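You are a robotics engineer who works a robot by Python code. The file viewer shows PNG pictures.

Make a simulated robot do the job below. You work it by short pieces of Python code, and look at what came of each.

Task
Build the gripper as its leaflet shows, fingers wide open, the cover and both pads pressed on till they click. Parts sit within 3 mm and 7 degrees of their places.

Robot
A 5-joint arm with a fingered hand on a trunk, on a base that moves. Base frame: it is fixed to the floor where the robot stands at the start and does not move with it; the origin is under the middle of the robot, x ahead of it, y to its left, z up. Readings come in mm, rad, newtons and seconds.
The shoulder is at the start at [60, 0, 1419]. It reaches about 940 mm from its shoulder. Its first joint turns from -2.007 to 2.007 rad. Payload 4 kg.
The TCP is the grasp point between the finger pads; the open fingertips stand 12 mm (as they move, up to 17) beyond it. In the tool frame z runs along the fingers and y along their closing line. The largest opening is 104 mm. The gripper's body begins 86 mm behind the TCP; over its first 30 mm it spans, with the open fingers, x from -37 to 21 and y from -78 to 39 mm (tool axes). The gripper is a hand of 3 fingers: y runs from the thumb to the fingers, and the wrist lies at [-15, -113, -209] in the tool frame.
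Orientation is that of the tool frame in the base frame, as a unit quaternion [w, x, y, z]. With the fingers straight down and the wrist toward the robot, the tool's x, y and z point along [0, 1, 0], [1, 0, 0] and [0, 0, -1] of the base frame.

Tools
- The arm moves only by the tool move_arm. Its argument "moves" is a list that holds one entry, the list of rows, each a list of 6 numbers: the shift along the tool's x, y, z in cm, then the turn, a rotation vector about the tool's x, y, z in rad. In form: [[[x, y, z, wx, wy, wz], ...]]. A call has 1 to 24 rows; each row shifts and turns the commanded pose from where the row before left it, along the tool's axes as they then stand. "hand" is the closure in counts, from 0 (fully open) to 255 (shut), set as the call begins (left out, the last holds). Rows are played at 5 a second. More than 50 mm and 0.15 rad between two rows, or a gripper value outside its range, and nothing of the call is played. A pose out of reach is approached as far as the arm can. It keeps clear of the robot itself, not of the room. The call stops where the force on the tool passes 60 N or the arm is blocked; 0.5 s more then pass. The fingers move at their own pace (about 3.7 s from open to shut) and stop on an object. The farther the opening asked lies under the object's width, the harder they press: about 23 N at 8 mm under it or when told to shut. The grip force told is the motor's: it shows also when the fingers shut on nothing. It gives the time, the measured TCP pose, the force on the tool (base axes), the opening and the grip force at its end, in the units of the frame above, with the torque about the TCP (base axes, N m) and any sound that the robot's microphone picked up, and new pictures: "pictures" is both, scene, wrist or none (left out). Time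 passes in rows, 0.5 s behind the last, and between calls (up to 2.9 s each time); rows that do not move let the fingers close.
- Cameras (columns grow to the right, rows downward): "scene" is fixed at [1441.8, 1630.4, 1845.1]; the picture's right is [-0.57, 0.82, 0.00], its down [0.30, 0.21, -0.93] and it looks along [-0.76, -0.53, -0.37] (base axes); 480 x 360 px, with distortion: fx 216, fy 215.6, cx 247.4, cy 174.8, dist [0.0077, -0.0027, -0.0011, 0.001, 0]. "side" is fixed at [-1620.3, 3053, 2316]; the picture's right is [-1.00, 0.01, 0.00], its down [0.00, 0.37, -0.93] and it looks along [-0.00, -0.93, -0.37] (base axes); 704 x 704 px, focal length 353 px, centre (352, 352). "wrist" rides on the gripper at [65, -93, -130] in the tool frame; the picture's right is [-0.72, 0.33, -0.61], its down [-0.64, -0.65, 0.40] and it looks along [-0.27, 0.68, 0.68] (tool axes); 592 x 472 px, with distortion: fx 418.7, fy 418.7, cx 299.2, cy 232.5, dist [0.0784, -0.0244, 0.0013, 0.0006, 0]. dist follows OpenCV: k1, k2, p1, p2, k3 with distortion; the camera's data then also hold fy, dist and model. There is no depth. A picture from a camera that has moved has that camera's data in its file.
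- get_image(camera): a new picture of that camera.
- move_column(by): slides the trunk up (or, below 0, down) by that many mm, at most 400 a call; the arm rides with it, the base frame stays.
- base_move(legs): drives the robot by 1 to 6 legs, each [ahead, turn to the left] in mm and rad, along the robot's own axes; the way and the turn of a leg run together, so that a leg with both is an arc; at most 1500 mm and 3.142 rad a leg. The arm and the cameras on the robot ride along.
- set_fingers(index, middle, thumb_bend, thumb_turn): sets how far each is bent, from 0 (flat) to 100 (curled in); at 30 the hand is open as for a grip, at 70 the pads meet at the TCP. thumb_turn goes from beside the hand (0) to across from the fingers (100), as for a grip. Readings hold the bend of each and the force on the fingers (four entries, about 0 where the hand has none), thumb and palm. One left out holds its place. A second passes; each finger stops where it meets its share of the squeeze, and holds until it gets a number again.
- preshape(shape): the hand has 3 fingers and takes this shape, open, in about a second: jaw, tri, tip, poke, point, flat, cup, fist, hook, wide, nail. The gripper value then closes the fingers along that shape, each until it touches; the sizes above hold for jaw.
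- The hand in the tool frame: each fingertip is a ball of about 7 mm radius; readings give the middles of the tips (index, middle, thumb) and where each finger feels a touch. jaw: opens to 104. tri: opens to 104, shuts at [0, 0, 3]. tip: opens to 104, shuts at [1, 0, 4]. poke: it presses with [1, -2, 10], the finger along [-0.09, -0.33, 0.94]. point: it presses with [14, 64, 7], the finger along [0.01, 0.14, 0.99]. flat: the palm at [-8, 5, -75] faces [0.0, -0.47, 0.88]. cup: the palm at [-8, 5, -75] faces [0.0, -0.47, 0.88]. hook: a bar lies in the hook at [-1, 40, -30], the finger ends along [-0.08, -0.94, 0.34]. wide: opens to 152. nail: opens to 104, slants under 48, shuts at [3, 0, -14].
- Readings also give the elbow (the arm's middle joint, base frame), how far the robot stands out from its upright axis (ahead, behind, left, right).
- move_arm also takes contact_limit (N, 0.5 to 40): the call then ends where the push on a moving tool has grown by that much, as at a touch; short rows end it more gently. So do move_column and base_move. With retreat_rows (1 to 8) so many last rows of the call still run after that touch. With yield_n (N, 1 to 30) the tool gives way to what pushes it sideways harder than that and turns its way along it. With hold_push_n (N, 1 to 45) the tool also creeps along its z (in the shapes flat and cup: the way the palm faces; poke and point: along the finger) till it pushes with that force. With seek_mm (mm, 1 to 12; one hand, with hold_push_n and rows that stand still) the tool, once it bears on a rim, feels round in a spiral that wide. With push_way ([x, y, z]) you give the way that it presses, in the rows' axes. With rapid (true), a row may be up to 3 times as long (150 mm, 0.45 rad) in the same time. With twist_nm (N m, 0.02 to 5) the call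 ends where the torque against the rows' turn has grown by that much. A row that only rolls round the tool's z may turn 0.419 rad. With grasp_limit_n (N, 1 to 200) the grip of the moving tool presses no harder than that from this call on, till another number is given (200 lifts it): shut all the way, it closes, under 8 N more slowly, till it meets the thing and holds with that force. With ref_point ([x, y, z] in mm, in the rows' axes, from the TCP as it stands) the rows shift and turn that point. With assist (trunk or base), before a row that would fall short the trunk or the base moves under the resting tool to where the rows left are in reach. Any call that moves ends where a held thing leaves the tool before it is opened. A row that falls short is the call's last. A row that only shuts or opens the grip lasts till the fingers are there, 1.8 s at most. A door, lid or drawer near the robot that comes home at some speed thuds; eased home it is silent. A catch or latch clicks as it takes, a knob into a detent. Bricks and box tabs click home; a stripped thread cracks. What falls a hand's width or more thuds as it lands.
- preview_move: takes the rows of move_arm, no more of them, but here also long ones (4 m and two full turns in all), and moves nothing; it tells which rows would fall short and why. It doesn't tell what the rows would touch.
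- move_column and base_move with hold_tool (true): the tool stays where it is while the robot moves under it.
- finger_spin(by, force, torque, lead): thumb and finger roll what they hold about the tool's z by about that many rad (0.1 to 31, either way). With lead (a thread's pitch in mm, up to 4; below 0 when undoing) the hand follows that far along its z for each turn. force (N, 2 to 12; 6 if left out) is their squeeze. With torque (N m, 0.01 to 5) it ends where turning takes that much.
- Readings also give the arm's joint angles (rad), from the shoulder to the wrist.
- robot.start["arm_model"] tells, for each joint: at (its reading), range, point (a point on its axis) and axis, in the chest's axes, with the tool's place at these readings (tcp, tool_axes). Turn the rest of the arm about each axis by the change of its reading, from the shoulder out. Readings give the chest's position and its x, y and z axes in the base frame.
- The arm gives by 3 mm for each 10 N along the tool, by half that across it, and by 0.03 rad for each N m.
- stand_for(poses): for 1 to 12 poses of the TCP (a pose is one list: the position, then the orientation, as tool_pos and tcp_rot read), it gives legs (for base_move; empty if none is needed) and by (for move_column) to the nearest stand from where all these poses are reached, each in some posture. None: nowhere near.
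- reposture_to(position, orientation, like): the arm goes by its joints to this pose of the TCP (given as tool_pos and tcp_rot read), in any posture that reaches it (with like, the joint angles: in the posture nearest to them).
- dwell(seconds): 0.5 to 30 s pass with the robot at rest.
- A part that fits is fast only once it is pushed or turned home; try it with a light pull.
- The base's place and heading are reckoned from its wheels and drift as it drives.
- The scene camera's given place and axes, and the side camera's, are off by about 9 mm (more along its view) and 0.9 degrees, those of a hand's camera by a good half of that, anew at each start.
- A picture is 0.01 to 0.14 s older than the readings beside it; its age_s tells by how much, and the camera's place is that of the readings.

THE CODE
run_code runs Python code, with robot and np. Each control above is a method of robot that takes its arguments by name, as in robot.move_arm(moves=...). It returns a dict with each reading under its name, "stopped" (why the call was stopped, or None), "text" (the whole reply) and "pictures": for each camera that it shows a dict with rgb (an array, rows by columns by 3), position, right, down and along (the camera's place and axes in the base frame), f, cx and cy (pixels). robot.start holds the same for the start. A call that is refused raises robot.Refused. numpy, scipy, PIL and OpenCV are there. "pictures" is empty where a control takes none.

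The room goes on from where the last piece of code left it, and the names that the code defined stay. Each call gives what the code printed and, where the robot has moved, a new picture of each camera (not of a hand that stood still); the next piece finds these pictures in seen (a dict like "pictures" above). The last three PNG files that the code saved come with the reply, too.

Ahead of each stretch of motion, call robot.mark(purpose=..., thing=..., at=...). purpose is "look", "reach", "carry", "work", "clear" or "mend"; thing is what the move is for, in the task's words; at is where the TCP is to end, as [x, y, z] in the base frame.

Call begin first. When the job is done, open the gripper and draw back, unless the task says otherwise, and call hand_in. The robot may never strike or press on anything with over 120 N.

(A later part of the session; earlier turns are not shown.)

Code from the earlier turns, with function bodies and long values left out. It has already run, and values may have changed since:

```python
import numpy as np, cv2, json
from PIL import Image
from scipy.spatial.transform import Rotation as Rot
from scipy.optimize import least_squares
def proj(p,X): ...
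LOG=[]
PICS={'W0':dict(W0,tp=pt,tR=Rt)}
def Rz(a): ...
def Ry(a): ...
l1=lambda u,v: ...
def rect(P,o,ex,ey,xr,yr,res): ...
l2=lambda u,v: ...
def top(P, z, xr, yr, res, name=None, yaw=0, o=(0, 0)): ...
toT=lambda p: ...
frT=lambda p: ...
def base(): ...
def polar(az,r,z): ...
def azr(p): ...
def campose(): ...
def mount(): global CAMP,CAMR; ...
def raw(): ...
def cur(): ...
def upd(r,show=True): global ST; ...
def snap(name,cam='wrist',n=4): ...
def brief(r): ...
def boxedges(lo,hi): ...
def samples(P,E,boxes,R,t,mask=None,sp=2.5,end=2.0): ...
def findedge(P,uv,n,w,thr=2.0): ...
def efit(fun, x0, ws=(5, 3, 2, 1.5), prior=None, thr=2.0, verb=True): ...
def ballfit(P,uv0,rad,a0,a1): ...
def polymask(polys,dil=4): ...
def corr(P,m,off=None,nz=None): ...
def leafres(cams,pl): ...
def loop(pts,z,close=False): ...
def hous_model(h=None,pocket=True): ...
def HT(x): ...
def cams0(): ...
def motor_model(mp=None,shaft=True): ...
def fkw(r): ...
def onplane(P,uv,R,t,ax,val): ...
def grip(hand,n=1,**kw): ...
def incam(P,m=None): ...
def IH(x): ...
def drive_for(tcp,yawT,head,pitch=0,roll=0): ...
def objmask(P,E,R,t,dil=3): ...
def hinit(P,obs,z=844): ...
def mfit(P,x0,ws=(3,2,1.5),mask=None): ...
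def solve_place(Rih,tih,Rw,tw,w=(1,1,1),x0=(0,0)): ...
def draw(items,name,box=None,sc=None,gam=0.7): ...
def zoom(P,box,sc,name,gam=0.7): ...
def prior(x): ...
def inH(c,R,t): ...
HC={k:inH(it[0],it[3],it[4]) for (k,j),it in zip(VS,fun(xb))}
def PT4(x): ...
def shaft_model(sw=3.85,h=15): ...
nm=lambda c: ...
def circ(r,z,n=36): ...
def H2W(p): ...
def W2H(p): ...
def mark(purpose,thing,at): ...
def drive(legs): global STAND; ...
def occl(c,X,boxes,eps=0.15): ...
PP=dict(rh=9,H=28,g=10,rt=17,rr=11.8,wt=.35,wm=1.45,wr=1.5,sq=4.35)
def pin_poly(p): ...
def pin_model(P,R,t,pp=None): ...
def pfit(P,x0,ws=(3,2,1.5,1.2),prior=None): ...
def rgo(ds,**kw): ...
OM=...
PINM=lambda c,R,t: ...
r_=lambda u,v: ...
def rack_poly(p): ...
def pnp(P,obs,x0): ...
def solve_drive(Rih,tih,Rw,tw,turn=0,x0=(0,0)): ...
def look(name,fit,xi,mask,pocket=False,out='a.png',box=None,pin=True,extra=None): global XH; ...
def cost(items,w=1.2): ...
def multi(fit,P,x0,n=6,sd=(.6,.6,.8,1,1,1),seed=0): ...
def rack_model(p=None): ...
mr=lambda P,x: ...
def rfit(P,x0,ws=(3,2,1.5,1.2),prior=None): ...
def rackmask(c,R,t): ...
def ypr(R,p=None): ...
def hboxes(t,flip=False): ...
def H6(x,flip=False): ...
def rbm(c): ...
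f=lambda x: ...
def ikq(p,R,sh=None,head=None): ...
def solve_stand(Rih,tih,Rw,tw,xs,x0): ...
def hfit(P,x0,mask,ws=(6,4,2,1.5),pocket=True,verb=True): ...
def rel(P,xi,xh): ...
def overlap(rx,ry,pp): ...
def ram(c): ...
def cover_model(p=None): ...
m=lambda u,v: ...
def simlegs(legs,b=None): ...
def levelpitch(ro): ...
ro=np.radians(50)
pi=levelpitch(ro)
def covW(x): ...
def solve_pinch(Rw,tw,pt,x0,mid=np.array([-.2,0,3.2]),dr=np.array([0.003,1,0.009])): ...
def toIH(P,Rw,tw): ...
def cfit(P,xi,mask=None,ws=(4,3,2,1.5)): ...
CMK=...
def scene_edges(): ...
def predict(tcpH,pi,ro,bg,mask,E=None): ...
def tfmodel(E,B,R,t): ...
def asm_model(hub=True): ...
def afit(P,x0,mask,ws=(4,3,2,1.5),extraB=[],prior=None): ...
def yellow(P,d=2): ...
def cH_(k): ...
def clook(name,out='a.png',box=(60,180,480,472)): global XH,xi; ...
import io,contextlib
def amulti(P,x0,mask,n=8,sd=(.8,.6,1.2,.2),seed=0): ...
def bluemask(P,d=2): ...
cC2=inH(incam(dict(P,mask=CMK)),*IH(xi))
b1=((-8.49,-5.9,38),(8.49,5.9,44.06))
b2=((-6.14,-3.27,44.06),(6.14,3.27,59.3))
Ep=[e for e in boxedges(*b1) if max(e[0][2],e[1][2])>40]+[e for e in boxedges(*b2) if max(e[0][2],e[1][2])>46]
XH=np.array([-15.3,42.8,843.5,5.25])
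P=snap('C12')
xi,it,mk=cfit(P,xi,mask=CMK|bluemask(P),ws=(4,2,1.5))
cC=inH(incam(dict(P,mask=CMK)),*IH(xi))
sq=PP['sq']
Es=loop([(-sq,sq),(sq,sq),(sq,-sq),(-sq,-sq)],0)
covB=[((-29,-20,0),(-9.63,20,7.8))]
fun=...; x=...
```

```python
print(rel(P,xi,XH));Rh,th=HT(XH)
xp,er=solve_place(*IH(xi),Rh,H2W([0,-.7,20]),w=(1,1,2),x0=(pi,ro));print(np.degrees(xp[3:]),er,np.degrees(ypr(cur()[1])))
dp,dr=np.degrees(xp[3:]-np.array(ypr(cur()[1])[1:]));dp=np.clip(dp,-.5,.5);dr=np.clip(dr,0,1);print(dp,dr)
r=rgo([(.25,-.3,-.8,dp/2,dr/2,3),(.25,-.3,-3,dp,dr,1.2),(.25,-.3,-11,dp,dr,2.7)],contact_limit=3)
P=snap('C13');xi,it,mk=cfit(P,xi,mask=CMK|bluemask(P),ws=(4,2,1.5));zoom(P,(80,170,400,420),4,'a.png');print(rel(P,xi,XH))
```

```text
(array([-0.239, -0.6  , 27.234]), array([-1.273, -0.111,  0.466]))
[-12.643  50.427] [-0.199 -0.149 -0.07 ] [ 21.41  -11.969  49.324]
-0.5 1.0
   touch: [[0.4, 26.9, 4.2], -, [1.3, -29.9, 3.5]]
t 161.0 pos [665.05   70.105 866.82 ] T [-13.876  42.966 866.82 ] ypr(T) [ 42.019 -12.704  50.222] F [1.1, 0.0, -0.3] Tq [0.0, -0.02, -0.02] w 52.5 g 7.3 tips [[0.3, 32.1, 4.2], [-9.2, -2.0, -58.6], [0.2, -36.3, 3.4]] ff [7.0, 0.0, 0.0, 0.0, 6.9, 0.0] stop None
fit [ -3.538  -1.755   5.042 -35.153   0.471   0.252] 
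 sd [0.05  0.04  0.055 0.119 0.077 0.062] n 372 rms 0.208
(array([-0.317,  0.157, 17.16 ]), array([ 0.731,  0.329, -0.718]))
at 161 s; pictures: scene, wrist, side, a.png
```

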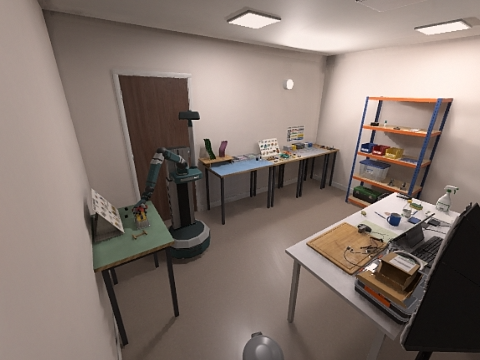

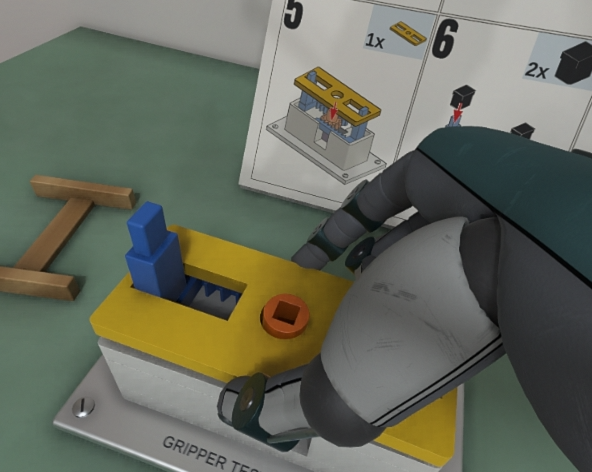

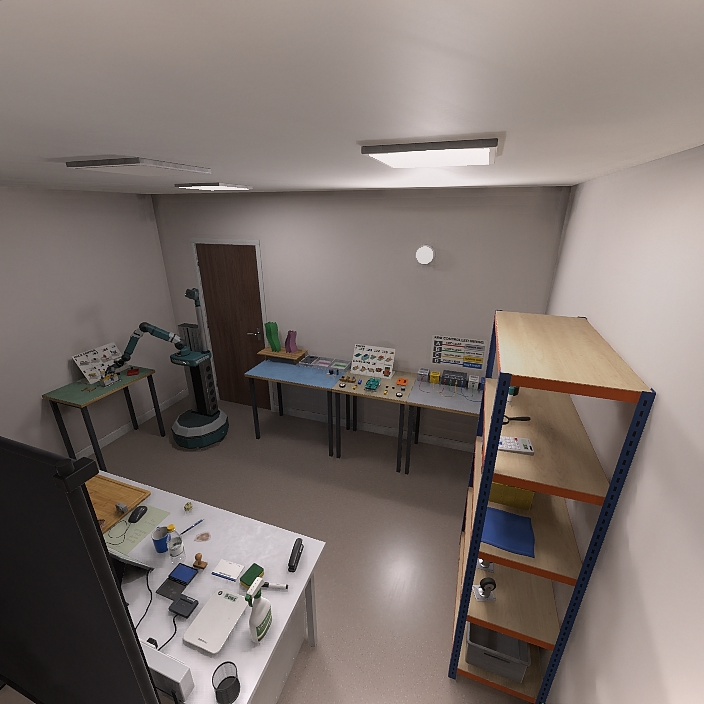

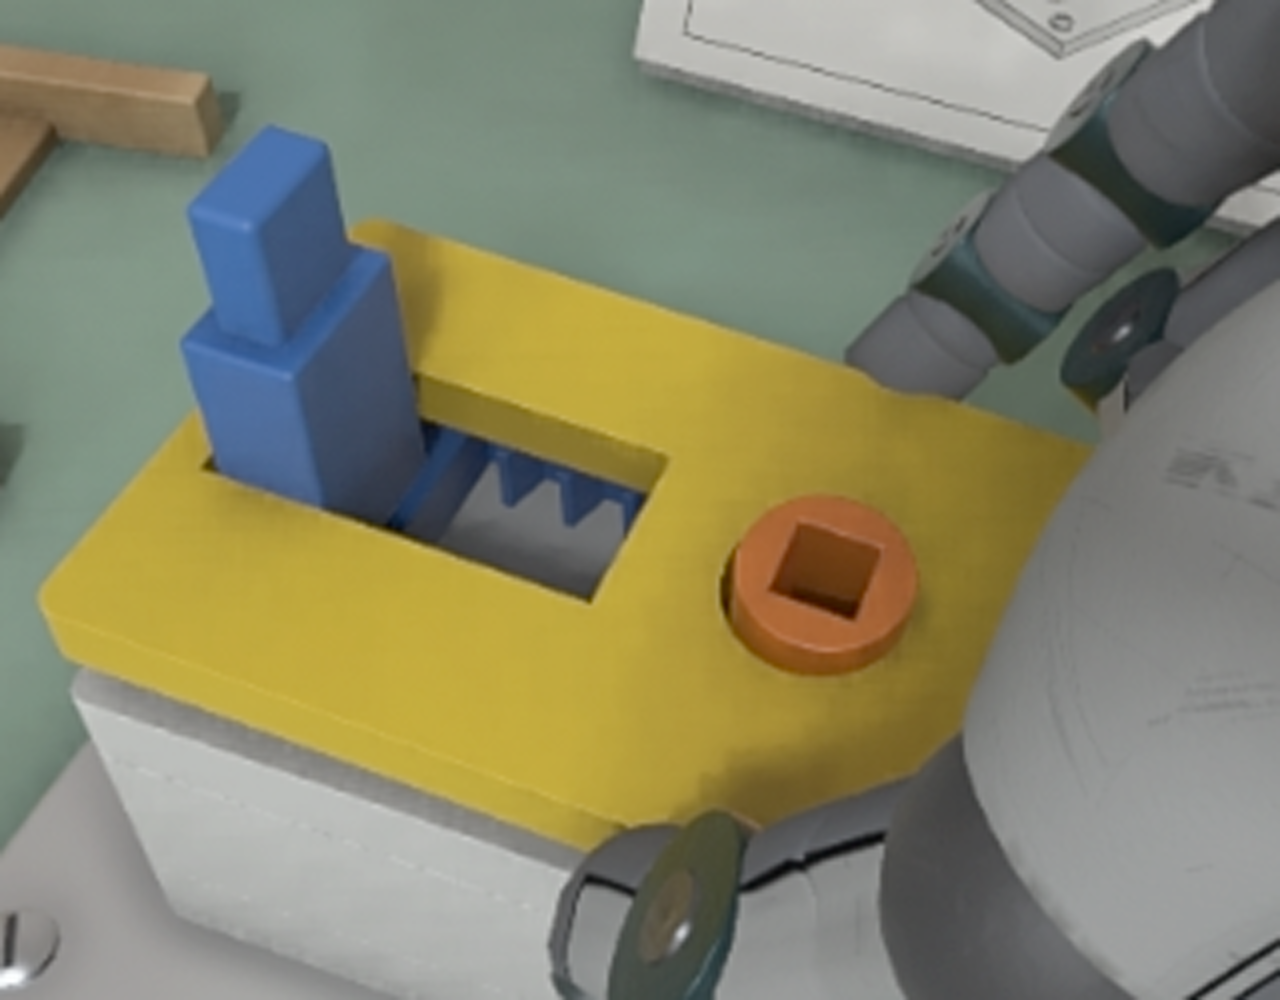

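```python
r=rgo([(-.1,0,-3.5,.15,-.4,2),(-.1,0,-9.5,.15,-.4,1)],contact_limit=6)
print(r['text'])
P=snap('C14');xi,it,mk=cfit(P,xi,mask=CMK|bluemask(P),ws=(4,2,1.5));zoom(P,(60,170,480,472),3,'a.png');print(rel(P,xi,XH))
```

```text
touch: [[0.5, 27.5, 5.2], -, [1.4, -30.1, 3.0]]
   heard: snap
t 162.9 pos [666.233  69.086 860.635] T [-12.411  42.426 860.635] ypr(T) [ 41.976 -12.546  49.35 ] F [-0.5, 0.5, 4.8] Tq [0.06, 0.0, -0.01] w 52.8 g 7.2 tips [[0.3, 32.1, 4.2], [-9.2, -2.0, -58.6], [0.2, -36.3, 3.4]] ff [6.7, 0.0, 0.0, 0.1, 7.2, 0.0] stop None
t: 162.9
tool_pos: [665.1, 69.5, 860.3]
tcp_rot: [-0.181, 0.759, 0.576, 0.243]
ft_force: [-0.5, 0.5, 4.8]
wrist_torque: [0.06, 0.0, -0.01]
grip_width: 52.8
grasp_force: 7.2
shape: tip
bend: [50.0, 100.0, 50.0, 100.0]
finger forces: [6.7, 0.0, 0.0, 0.1, 7.2, 0.0]
fingertips: [[0.3, 32.1, 4.2], [-9.2, -2.0, -58.6], [0.2, -36.3, 3.4]]
touch: [[0.5, 27.5, 5.2], -, [1.4, -30.1, 3.0]]
joint angles: [0.93, 0.853, 0.0, 1.744, 0.0, -0.321, 0.862]
elbow: [316.6, -106.2, 1306.6]
joints allow a turn about the tool's z of: [0.0, 0.0]
trunk travel left (down, up): [-624.0, 366.0]
robot x, y, heading: [42.6, -268.9, 1.306]
stands out: [502.0, 286.0, 326.0, 567.0]
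chest position: [41.8, -268.4, 1110.6]
chest axes: [[0.2617, 0.9651, 0.0003], [-0.9651, 0.2617, -0.0003], [-0.0004, -0.0002, 1.0]]
heard: snap
fit [ -2.645  -1.818   4.179 -35.093   0.49    0.314] 
 sd [0.05  0.041 0.055 0.12  0.076 0.067] n 377 rms 0.23
(array([ 1.053, -0.366, 12.186]), array([ 0.165,  0.057, -0.131]))
at 163 s; pictures: scene, wrist, side, a.png
```

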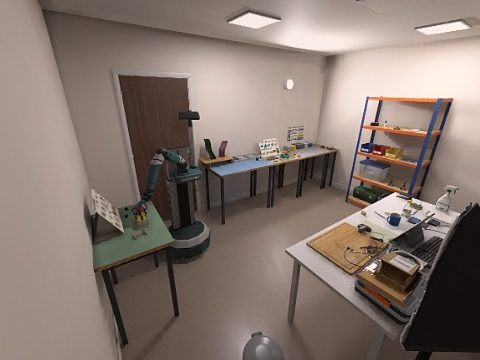

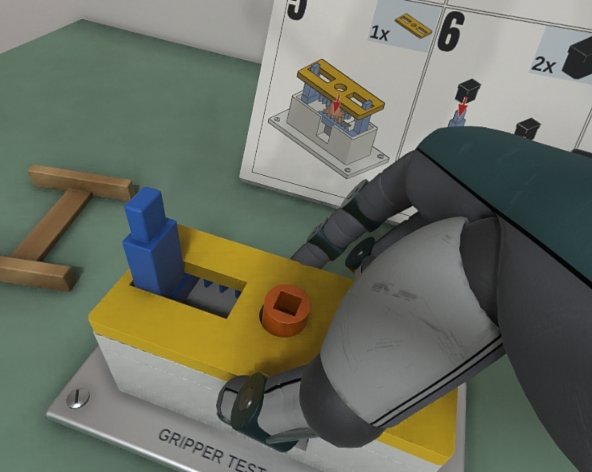

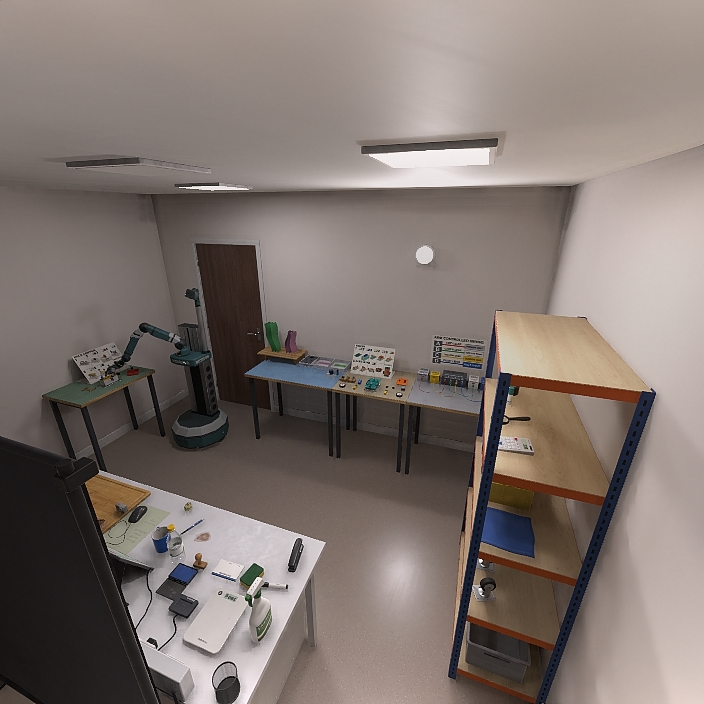

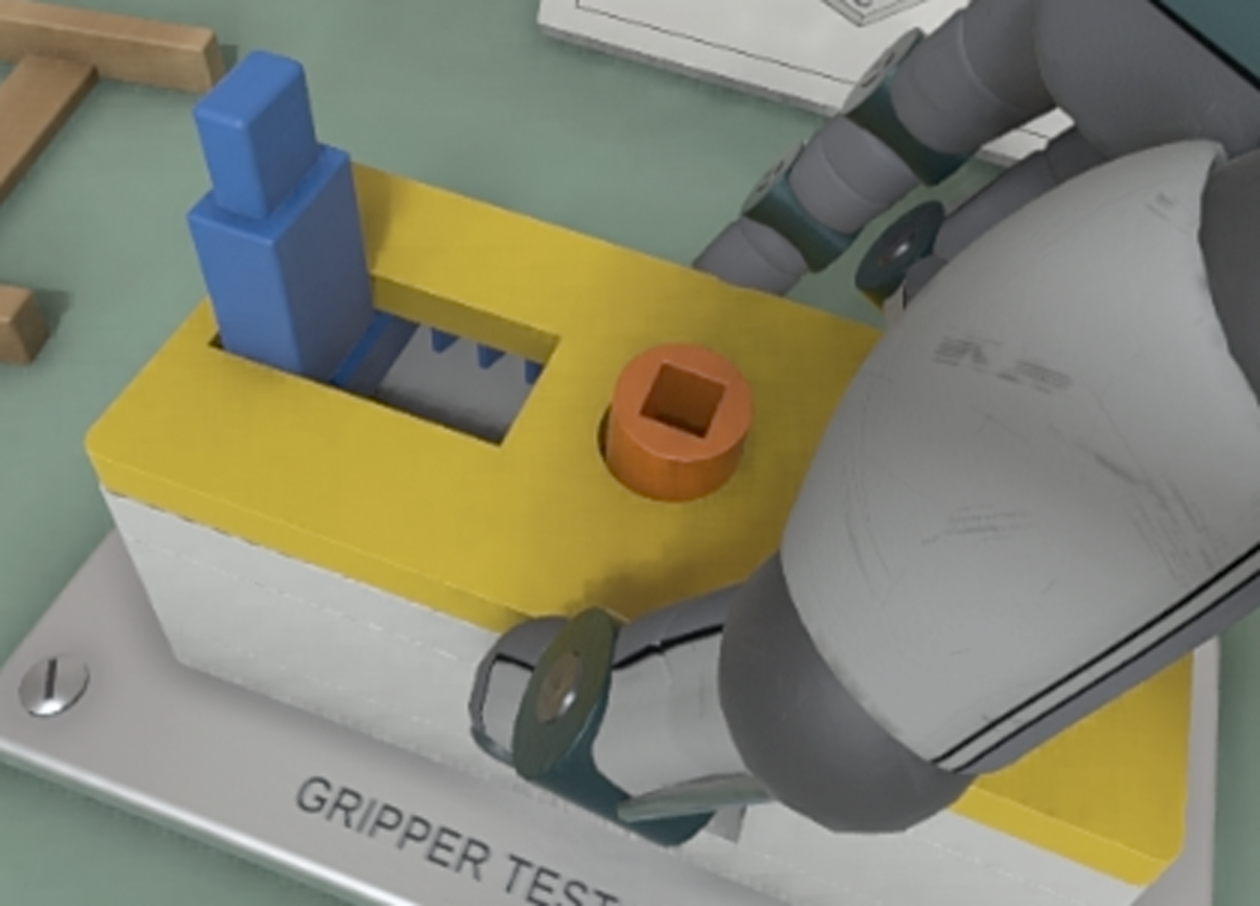

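```python
mark('work','cover',cur()[0]+[0,0,3])
r=rgo([(0,0,4.5,0,0,1.5)],extra=2)
P=snap('C15');xi,it,mk=cfit(P,xi,mask=CMK|bluemask(P),ws=(4,2,1.5));zoom(P,(60,170,480,472),3,'a.png');print(rel(P,xi,XH))
```

```text
mean force: [-0.82, 2.5, 0.04]
   touch: [[0.1, 27.9, 4.3], -, [0.3, -31.1, 3.3]]
t 164.0 pos [665.304  68.599 861.492] T [-13.111  41.645 861.492] ypr(T) [ 41.869 -12.445  49.329] F [-1.4, 1.9, 0.0] Tq [0.01, 0.01, -0.04] w 53.0 g 7.4 tips [[0.3, 32.1, 4.2], [-9.2, -2.0, -58.6], [0.5, -35.9, 2.6]] ff [6.3, 0.1, 0.0, 0.0, 7.4, 0.0] stop None
fit [ -3.105  -2.077   5.055 -35.006   0.358   0.369] 
 sd [0.049 0.041 0.058 0.12  0.077 0.068] n 376 rms 0.24
(array([ 0.026, -0.951, 12.063]), array([ 0.177, -0.013, -0.213]))
at 164 s; pictures: scene, wrist, side, a.png
```

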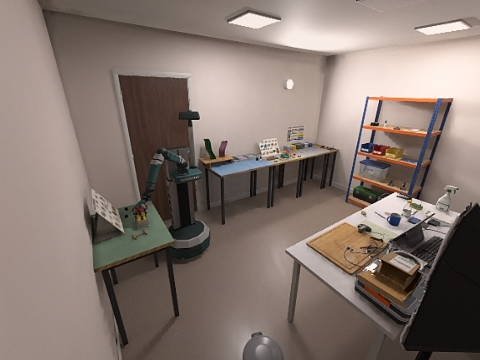

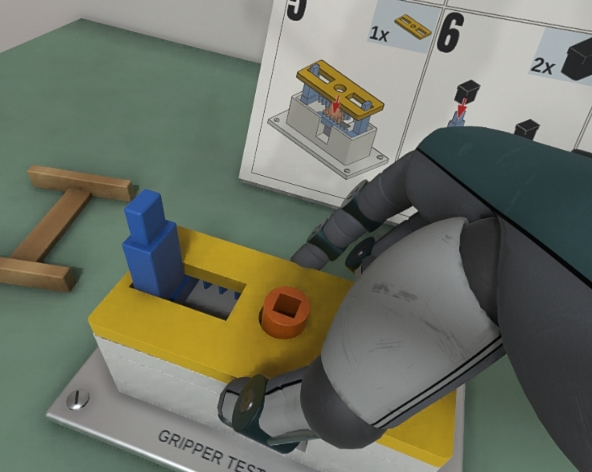

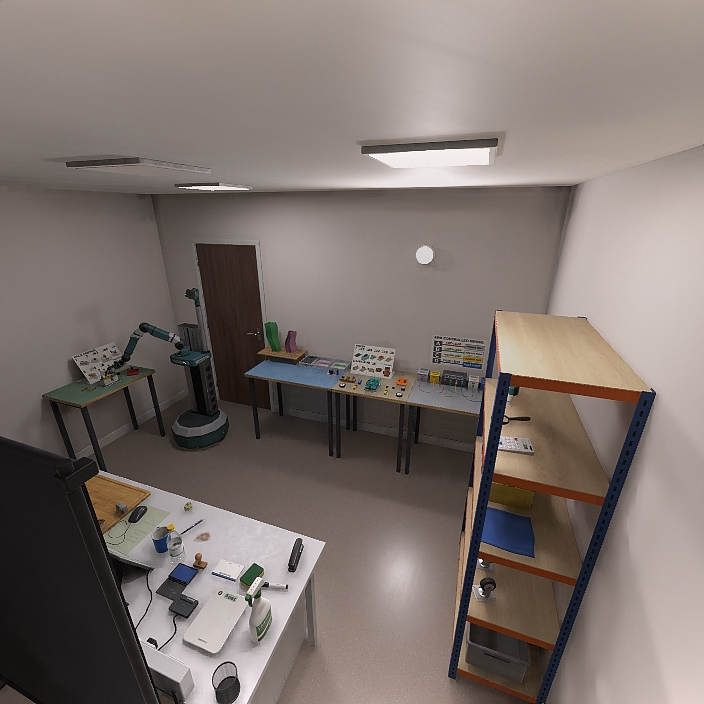

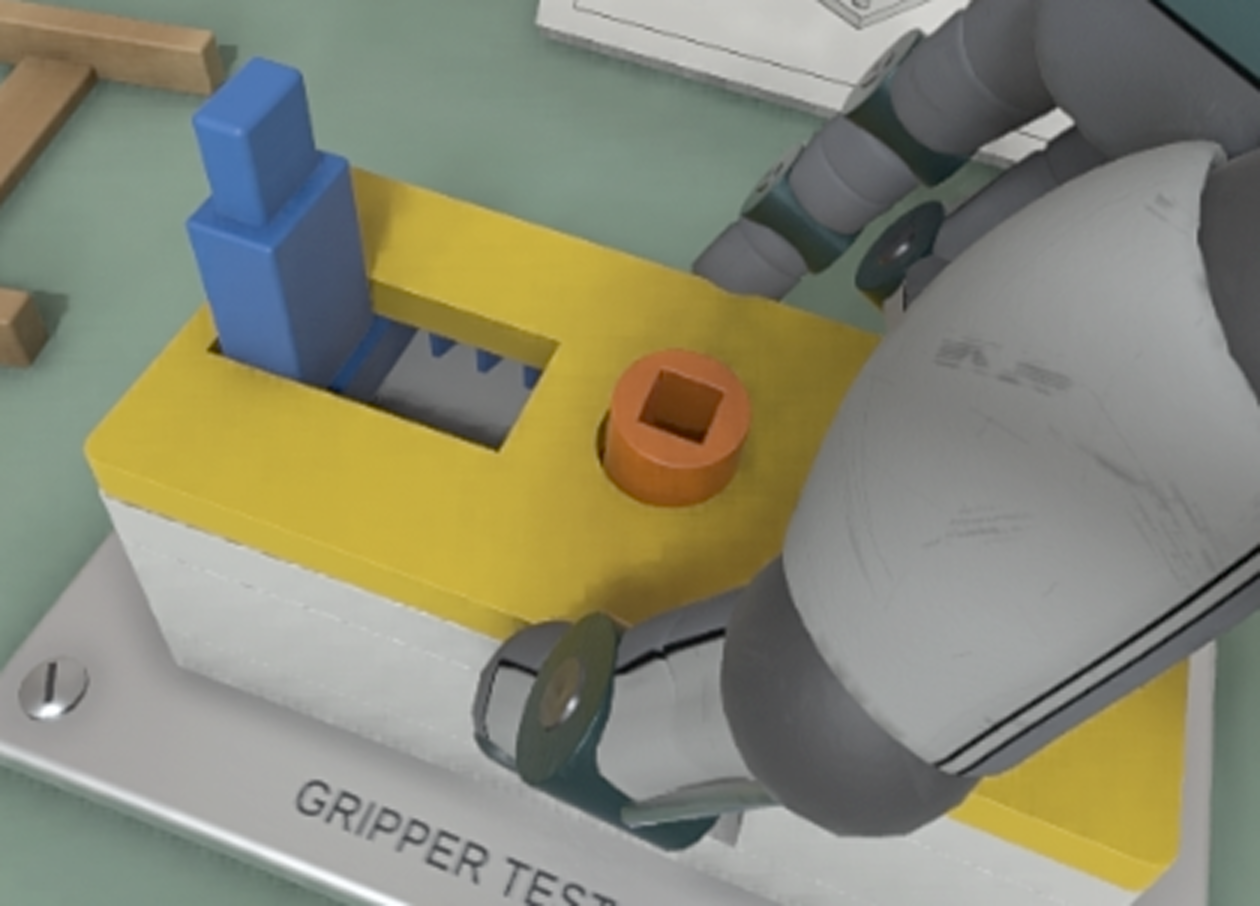

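```python
r=rgo([(-.3,.5,2.2,0,0,1.2)],extra=2)
P=snap('C16');xi,it,mk=cfit(P,xi,mask=CMK|bluemask(P),ws=(4,2,1.5));zoom(P,(60,170,480,472),3,'a.png');print(rel(P,xi,XH))
```

```text
mean force: [-0.49, 2.97, -3.59]
   touch: [[-0.9, 26.8, 4.1], -, [-0.2, -30.9, 2.6]]
t 164.9 pos [664.861  69.834 862.434] T [-13.958  42.647 862.434] ypr(T) [ 41.949 -12.215  49.346] F [-1.0, 3.9, -3.6] Tq [0.02, 0.0, -0.09] w 52.5 g 7.0 tips [[0.3, 32.1, 4.2], [-9.2, -2.0, -58.6], [0.5, -35.9, 2.6]] ff [6.2, 0.0, 0.1, 0.0, 7.2, 0.0] stop None
fit [ -3.588  -2.078   5.676 -34.909   0.257   0.407] 
 sd [0.051 0.041 0.057 0.124 0.078 0.068] n 378 rms 0.237
(array([-0.747,  0.069, 12.225]), array([ 0.147,  0.073, -0.139]))
at 165 s; pictures: scene, wrist, side, a.png
```

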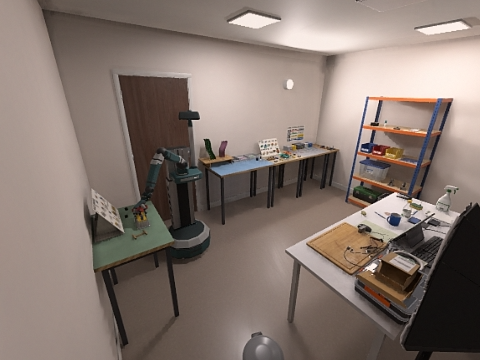

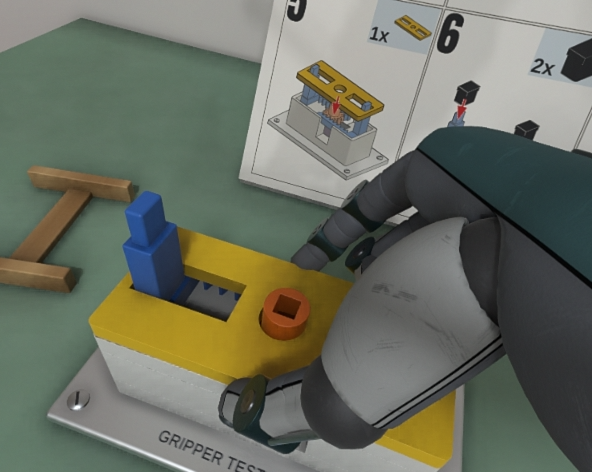

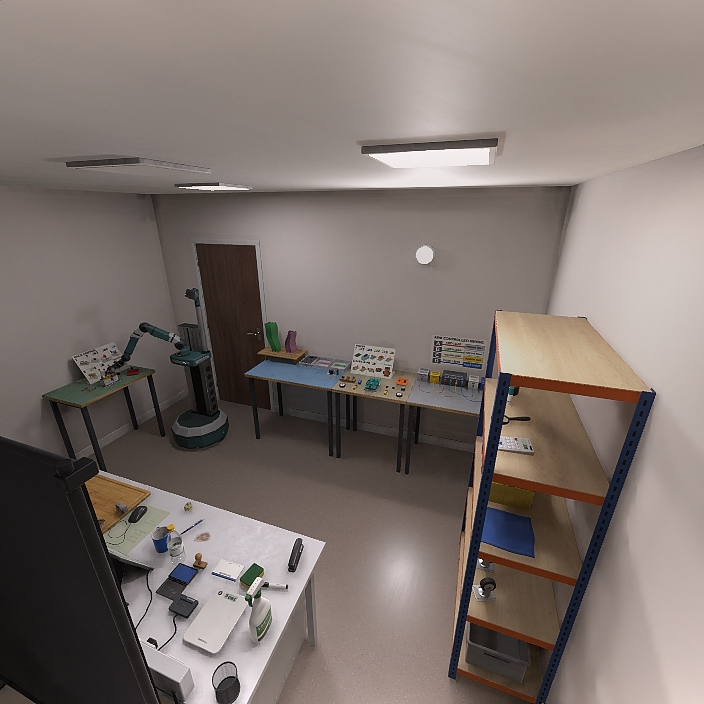

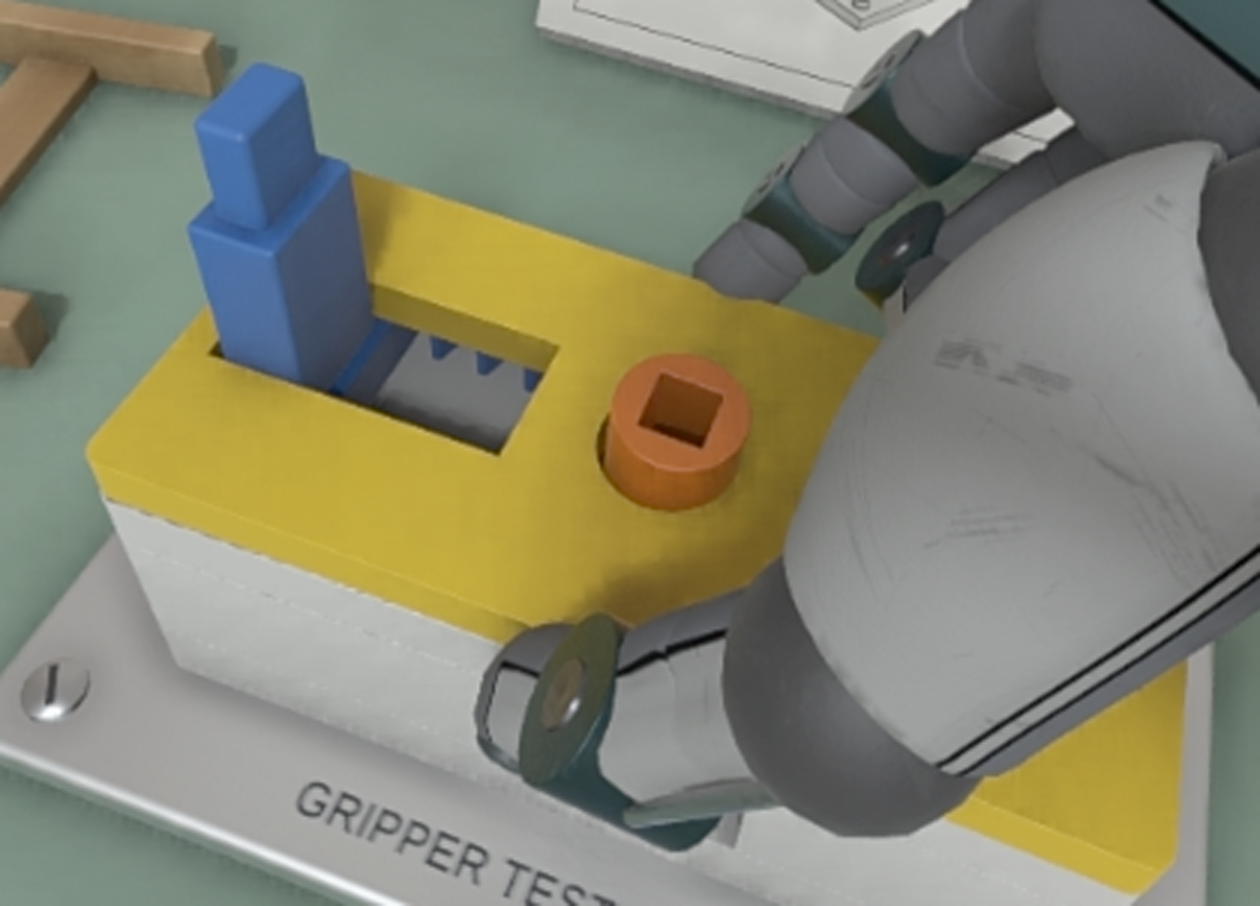

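```python
pads0=[np.array([93,-163,-33.]),np.array([72,-295,-33.])]
rows=[]
for pd_ in pads0:
    row=[]
    for k,c in HC.items():
        uv=proj(c,[pd_])[0];d=(pd_-c['position'])@c['along']
        if d>0 and 20<uv[0]<572 and 12<uv[1]<452 and not (CMK[int(uv[1]),int(uv[0])] and OM[int(uv[1]),int(uv[0])]) and np.linalg.norm(pd_-c['position'])<1.4*d:
            h=int(24*418/d)+2;im=cv2.getRectSubPix(c['rgb'],(2*h,2*h),tuple(uv));im=cv2.resize((255*np.clip(im/150.,0,1)**.6).astype(np.uint8),(300,300),interpolation=cv2.INTER_CUBIC)
            cv2.putText(im,k,(5,20),0,.7,(255,0,0),2);row.append(im);print(k,uv.round(),round(d))
    rows+=row;print()
while len(rows)%5: rows.append(np.zeros((300,300,3),np.uint8))
Image.fromarray(np.vstack([np.hstack(rows[i:i+5]) for i in range(0,len(rows),5)])).save('a.png')
zoom(PICS['C10'],(520,60,592,140),12,'b.png',gam=.5)
```

```text
L1 [202. 293.] 399
W0 [ 80. 133.] 473
C1 [367. 129.] 519
C2 [423.  52.] 404

N8 [449. 435.] 390
W0 [183. 207.] 516
Q1 [502. 367.] 445
C1 [416.  93.] 598
C2 [478.  18.] 483
at 165 s; pictures: a.png, b.png
```

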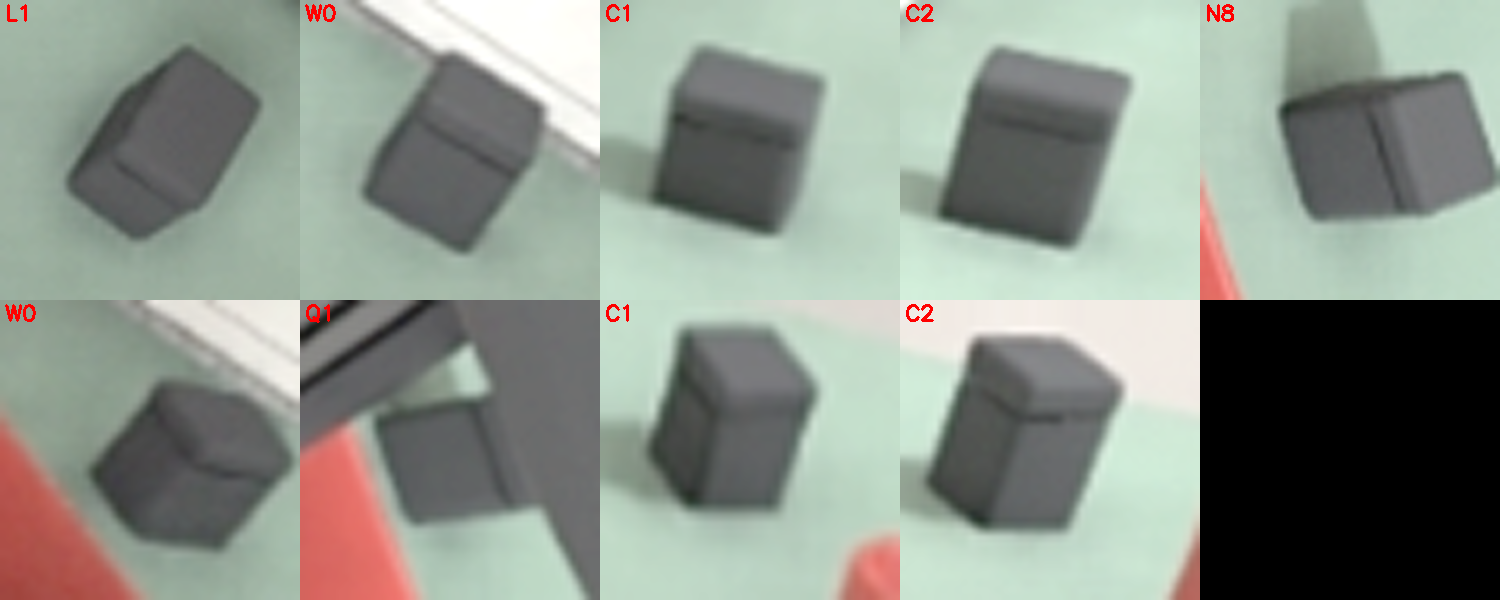

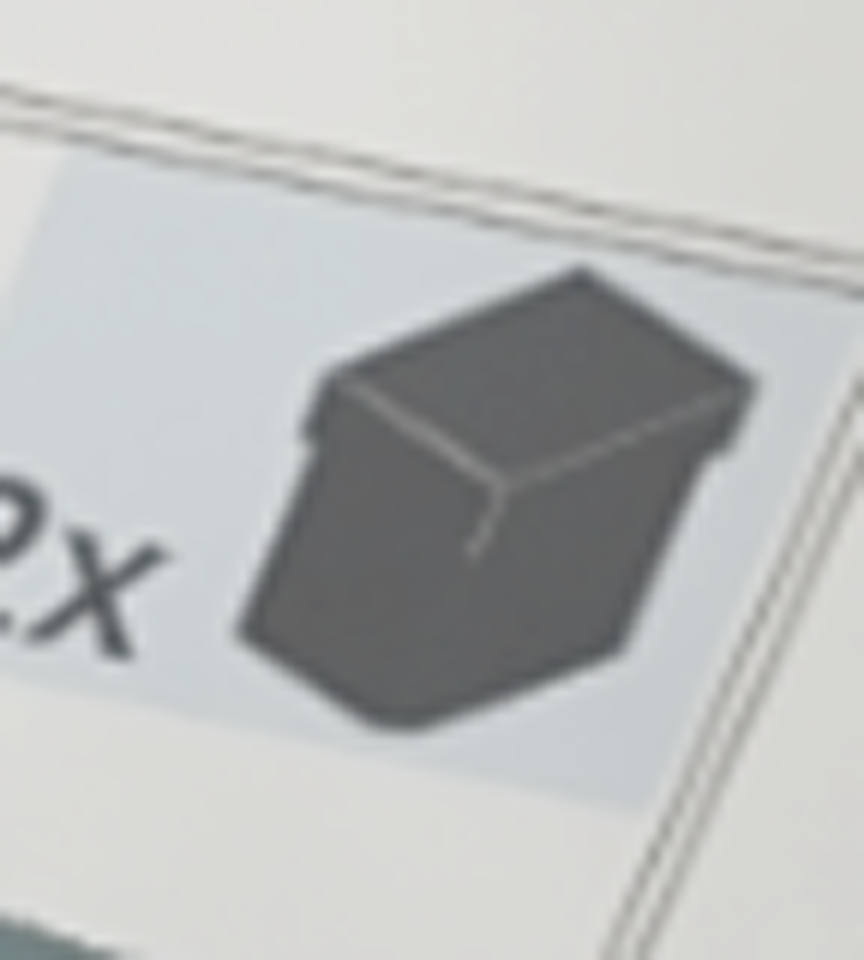

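```python
def outline(rgb,uv,h,up=8):
    x0,y0=int(max(0,uv[0]-h)),int(max(0,uv[1]-h));im=rgb[y0:int(uv[1]+h),x0:int(uv[0]+h),1].astype(np.float32)
    U=cv2.resize(im,None,fx=up,fy=up,interpolation=cv2.INTER_CUBIC);lo=np.percentile(U,15);hi=np.percentile(U,60)
    m=(U<(lo+hi)/2).astype(np.uint8);m=cv2.morphologyEx(m,cv2.MORPH_OPEN,cv2.getStructuringElement(2,(9,9)))
    cs=cv2.findContours(m,cv2.RETR_EXTERNAL,cv2.CHAIN_APPROX_NONE)[0];c=max(cs,key=cv2.contourArea)[:,0].astype(float)
    return (c+.5)/up-.5+[x0,y0]
def padpts(q):
    bx,by,cx,cy,hb,ht,r=q;sg=[(1,1),(-1,1),(-1,-1),(1,-1)]
    return np.array([(i*(bx-r),j*(by-r),r) for i,j in sg]+[(i*(cx-r),j*(cy-r),z) for z in(hb+r,ht-r) for i,j in sg])
def pad_model(q=None):
    bx,by,cx,cy,hb,ht=(PQ if q is None else q)[:6];b1=((-bx,-by,0),(bx,by,hb));b2=((-cx,-cy,hb),(cx,cy,ht))
    return [e for e in boxedges(*b1) if min(e[0][2],e[1][2])<1]+boxedges(*b2),[b1,b2]
views=[(0,'L1'),(0,'W0'),(0,'C1'),(0,'C2'),(1,'N8'),(1,'W0'),(1,'C1'),(1,'C2')]
an=np.linspace(0,2*np.pi,49)[:-1];NN=np.c_[np.cos(an),np.sin(an)];SUP=[]
for i,k in views:
    c=HC[k];uv=proj(c,[pads0[i]])[0];d=(pads0[i]-c['position'])@c['along'];SUP.append((outline(c['rgb'],uv,int(28*418/d)+2)@NN.T).max(0))
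def res(x):
    o=[]
    for j,(i,k) in enumerate(views):
        R,t=PT4([*x[6+3*i:8+3*i],-44.1,x[8+3*i]]);c=HC[k];X=padpts(np.r_[x[:6],1.])@R.T+t;d=(t-c['position'])@c['along']
        o.append(((proj(c,X)+x[12+2*j:14+2*j])@NN.T).max(0)+418/d-SUP[j])
    return np.r_[np.concatenate(o),x[12:]*.3,(x[5]-x[4]-5)*.5]
r=least_squares(res,np.r_[11,8,12,9,18,23,93,-163,7,72,-295,-52,np.zeros(16)],loss='soft_l1',f_scale=.3);print(r.x,np.sqrt(np.mean(r.fun**2)))
x=r.x
def fun(x):
    E,B=pad_model(x[:6])
    return [(dict(HC[k],mask=None,cx=HC[k]['cx']+x[12+2*j],cy=HC[k]['cy']+x[13+2*j]),E,B,*PT4([*x[6+3*i:8+3*i],-44.1,x[8+3*i]])) for j,(i,k) in enumerate(views)]
x2=efit(fun,x,ws=(1.5,1.2),prior=lambda x:x[12:]*.1)
ims=[]
for it in fun(x2):
    with contextlib.redirect_stdout(io.StringIO()): draw([it],'t.jpg',gam=.45)
    ims.append(np.array(Image.open('t.jpg').resize((400,400))))
Image.fromarray(np.vstack([np.hstack(ims[:4]),np.hstack(ims[4:])])).save('a.png')
# top views of tray
ims=[rect(HC[k],[0,0,-17],np.array([0,-1,0]),np.array([-1,0,0]),(100,400),(-150,150),2) for k in('L1','W0','C1','N8','C0','Q1')]
Image.fromarray(np.vstack([np.hstack(ims[:3]),np.hstack(ims[3:])])).save('b.png')
```

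```text
[  16.71     8.831    9.716   10.746   16.357   21.497  102.973 -165.434    7.659   81.982 -302.507   -1.257   -3.589    0.883   -3.797    0.285    0.947
    1.57     4.027    1.581    0.167    0.661    0.554    1.492   -0.247   -0.093   -0.425    0.842] 1.538544872773458
fit [  14.84     8.536    9.303    9.336   16.614   22.054   99.76  -163.479    8.533   78.463 -299.484    5.488   -0.866    0.901   -0.877    0.781    0.58
    0.176    1.249    1.208    0.626   -1.736    3.085    1.596   -1.429   -0.488   -1.803    0.796] 
 sd [0.191 0.136 0.218 0.159 0.206 0.161 2.645 2.696 0.722 2.973 3.804 0.807 2.704 2.619 2.571 1.653 2.052 1.241 2.787 1.27  2.749 3.179 2.677 1.642 1.875 1.402
 2.443 1.326] n 279 rms 0.189
at 165 s; pictures: a.png, b.png
```

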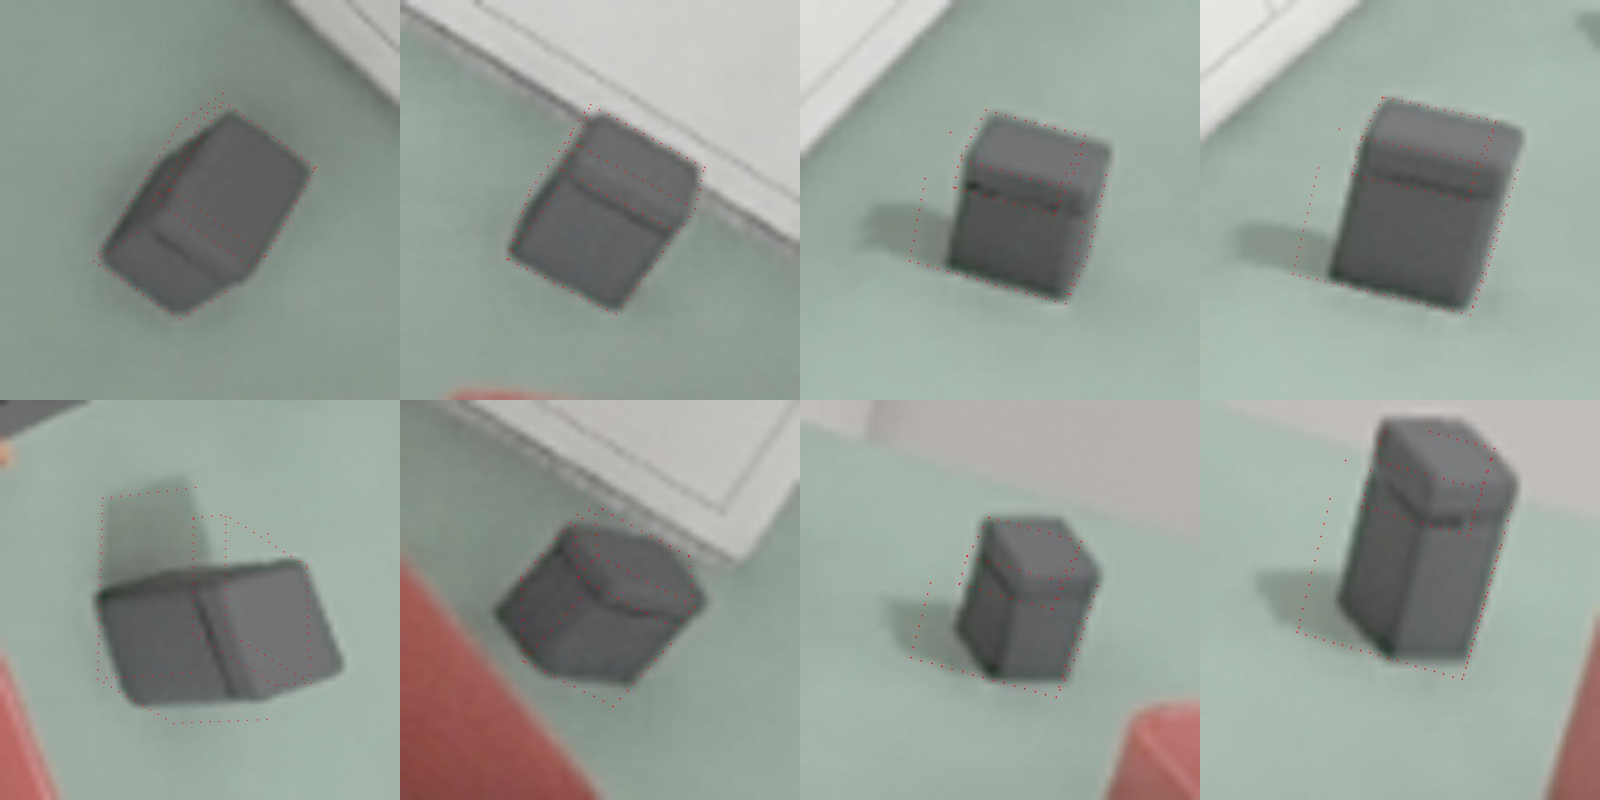

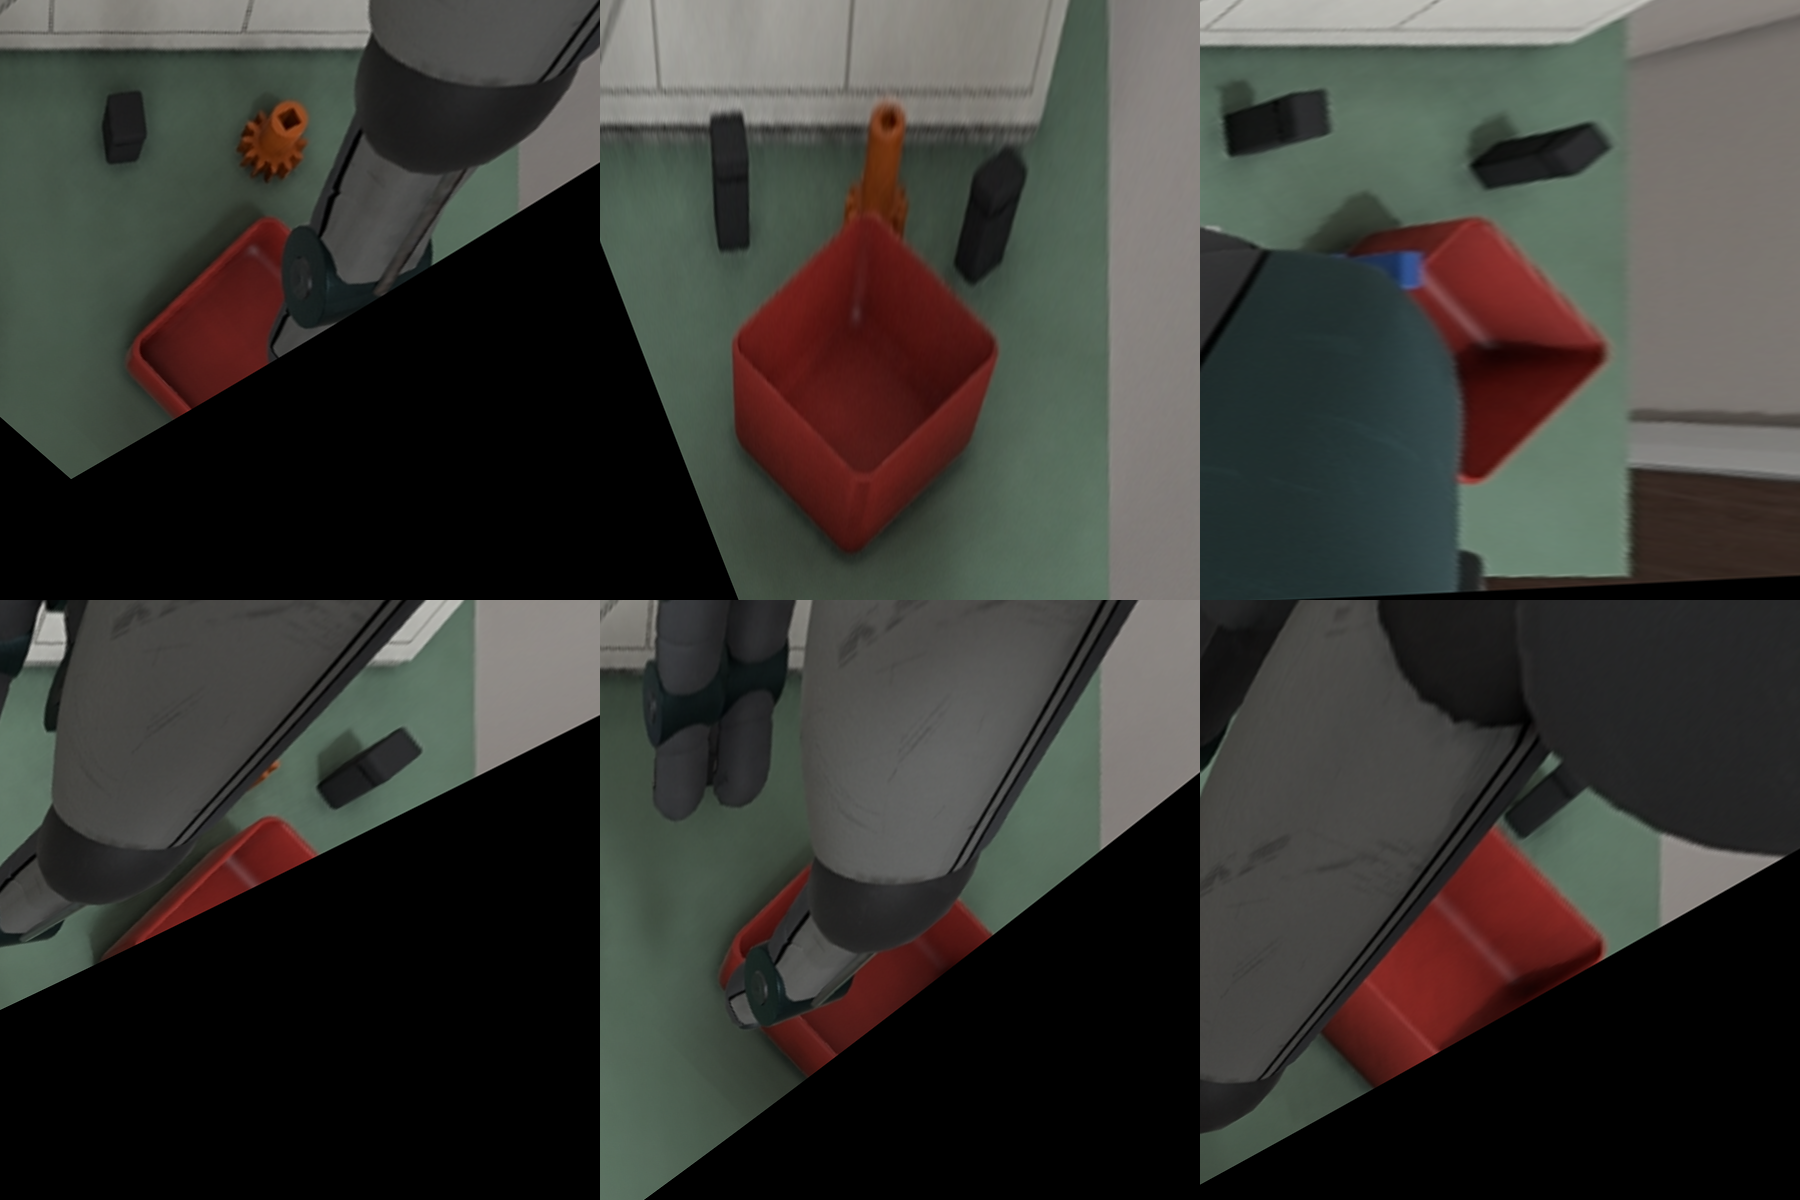

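```python
def outline(rgb,uv,h,up=8,fr=.3):
    x0,y0=int(max(0,uv[0]-h)),int(max(0,uv[1]-h));im=rgb[y0:int(uv[1]+h),x0:int(uv[0]+h)].max(2).astype(np.float32)
    U=cv2.resize(im,None,fx=up,fy=up,interpolation=cv2.INTER_CUBIC);lo=np.percentile(U,10);hi=np.percentile(U,60)
    m=(U<lo+(hi-lo)*fr).astype(np.uint8);m=cv2.morphologyEx(m,cv2.MORPH_OPEN,cv2.getStructuringElement(2,(9,9)))
    cs=cv2.findContours(m,cv2.RETR_EXTERNAL,cv2.CHAIN_APPROX_NONE)[0];c=max(cs,key=cv2.contourArea)[:,0].astype(float)
    return (c+.5)/up-.5+[x0,y0]
SUP=[]
for i,k in views:
    c=HC[k];uv=proj(c,[pads0[i]])[0];d=(pads0[i]-c['position'])@c['along'];SUP.append((outline(c['rgb'],uv,int(28*418/d)+2)@NN.T).max(0)+.3)
r=least_squares(res,np.r_[11,8,12,9,18,23,93,-163,7,72,-295,-52,np.zeros(16)],loss='soft_l1',f_scale=.3);print(r.x,np.sqrt(np.mean(r.fun**2)))
x2=efit(fun,r.x,ws=(1.5,1.2),prior=lambda x:x[12:]*.1)
ims=[]
for it in fun(x2):
    with contextlib.redirect_stdout(io.StringIO()): draw([it],'t.jpg',gam=.45,sc=7)
    ims.append(np.array(Image.open('t.jpg').resize((400,400))))
Image.fromarray(np.vstack([np.hstack(ims[:4]),np.hstack(ims[4:])])).save('a.png')
```

```text
[  11.748    9.064   11.211    8.91    17.419   22.419   95.693 -163.811    7.973   77.569 -304.438  -52.278    0.49    -0.003   -0.508    0.731   -0.389
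    0.045   -0.802    0.921   -0.548   -0.751   -1.059    0.203   -1.069    0.233   -1.644    1.392] 0.49410982024747413
fit [  11.549    8.568   11.965    8.854   16.683   22.033   94.24  -163.489    7.746   77.649 -304.008  -51.953    1.236   -0.395    0.299    0.423   -0.91
   -0.605   -1.679    0.27    -0.144   -0.202   -0.963    0.253   -0.872   -0.062   -1.633    1.126] 
 sd [0.117 0.104 0.134 0.103 0.163 0.133 2.406 2.523 0.527 2.243 3.286 0.655 2.527 2.441 2.403 1.551 1.906 1.155 2.497 1.17  2.37  2.601 2.287 1.395 1.448 1.138
 1.87  1.085] n 382 rms 0.174
at 165 s; pictures: a.png
```

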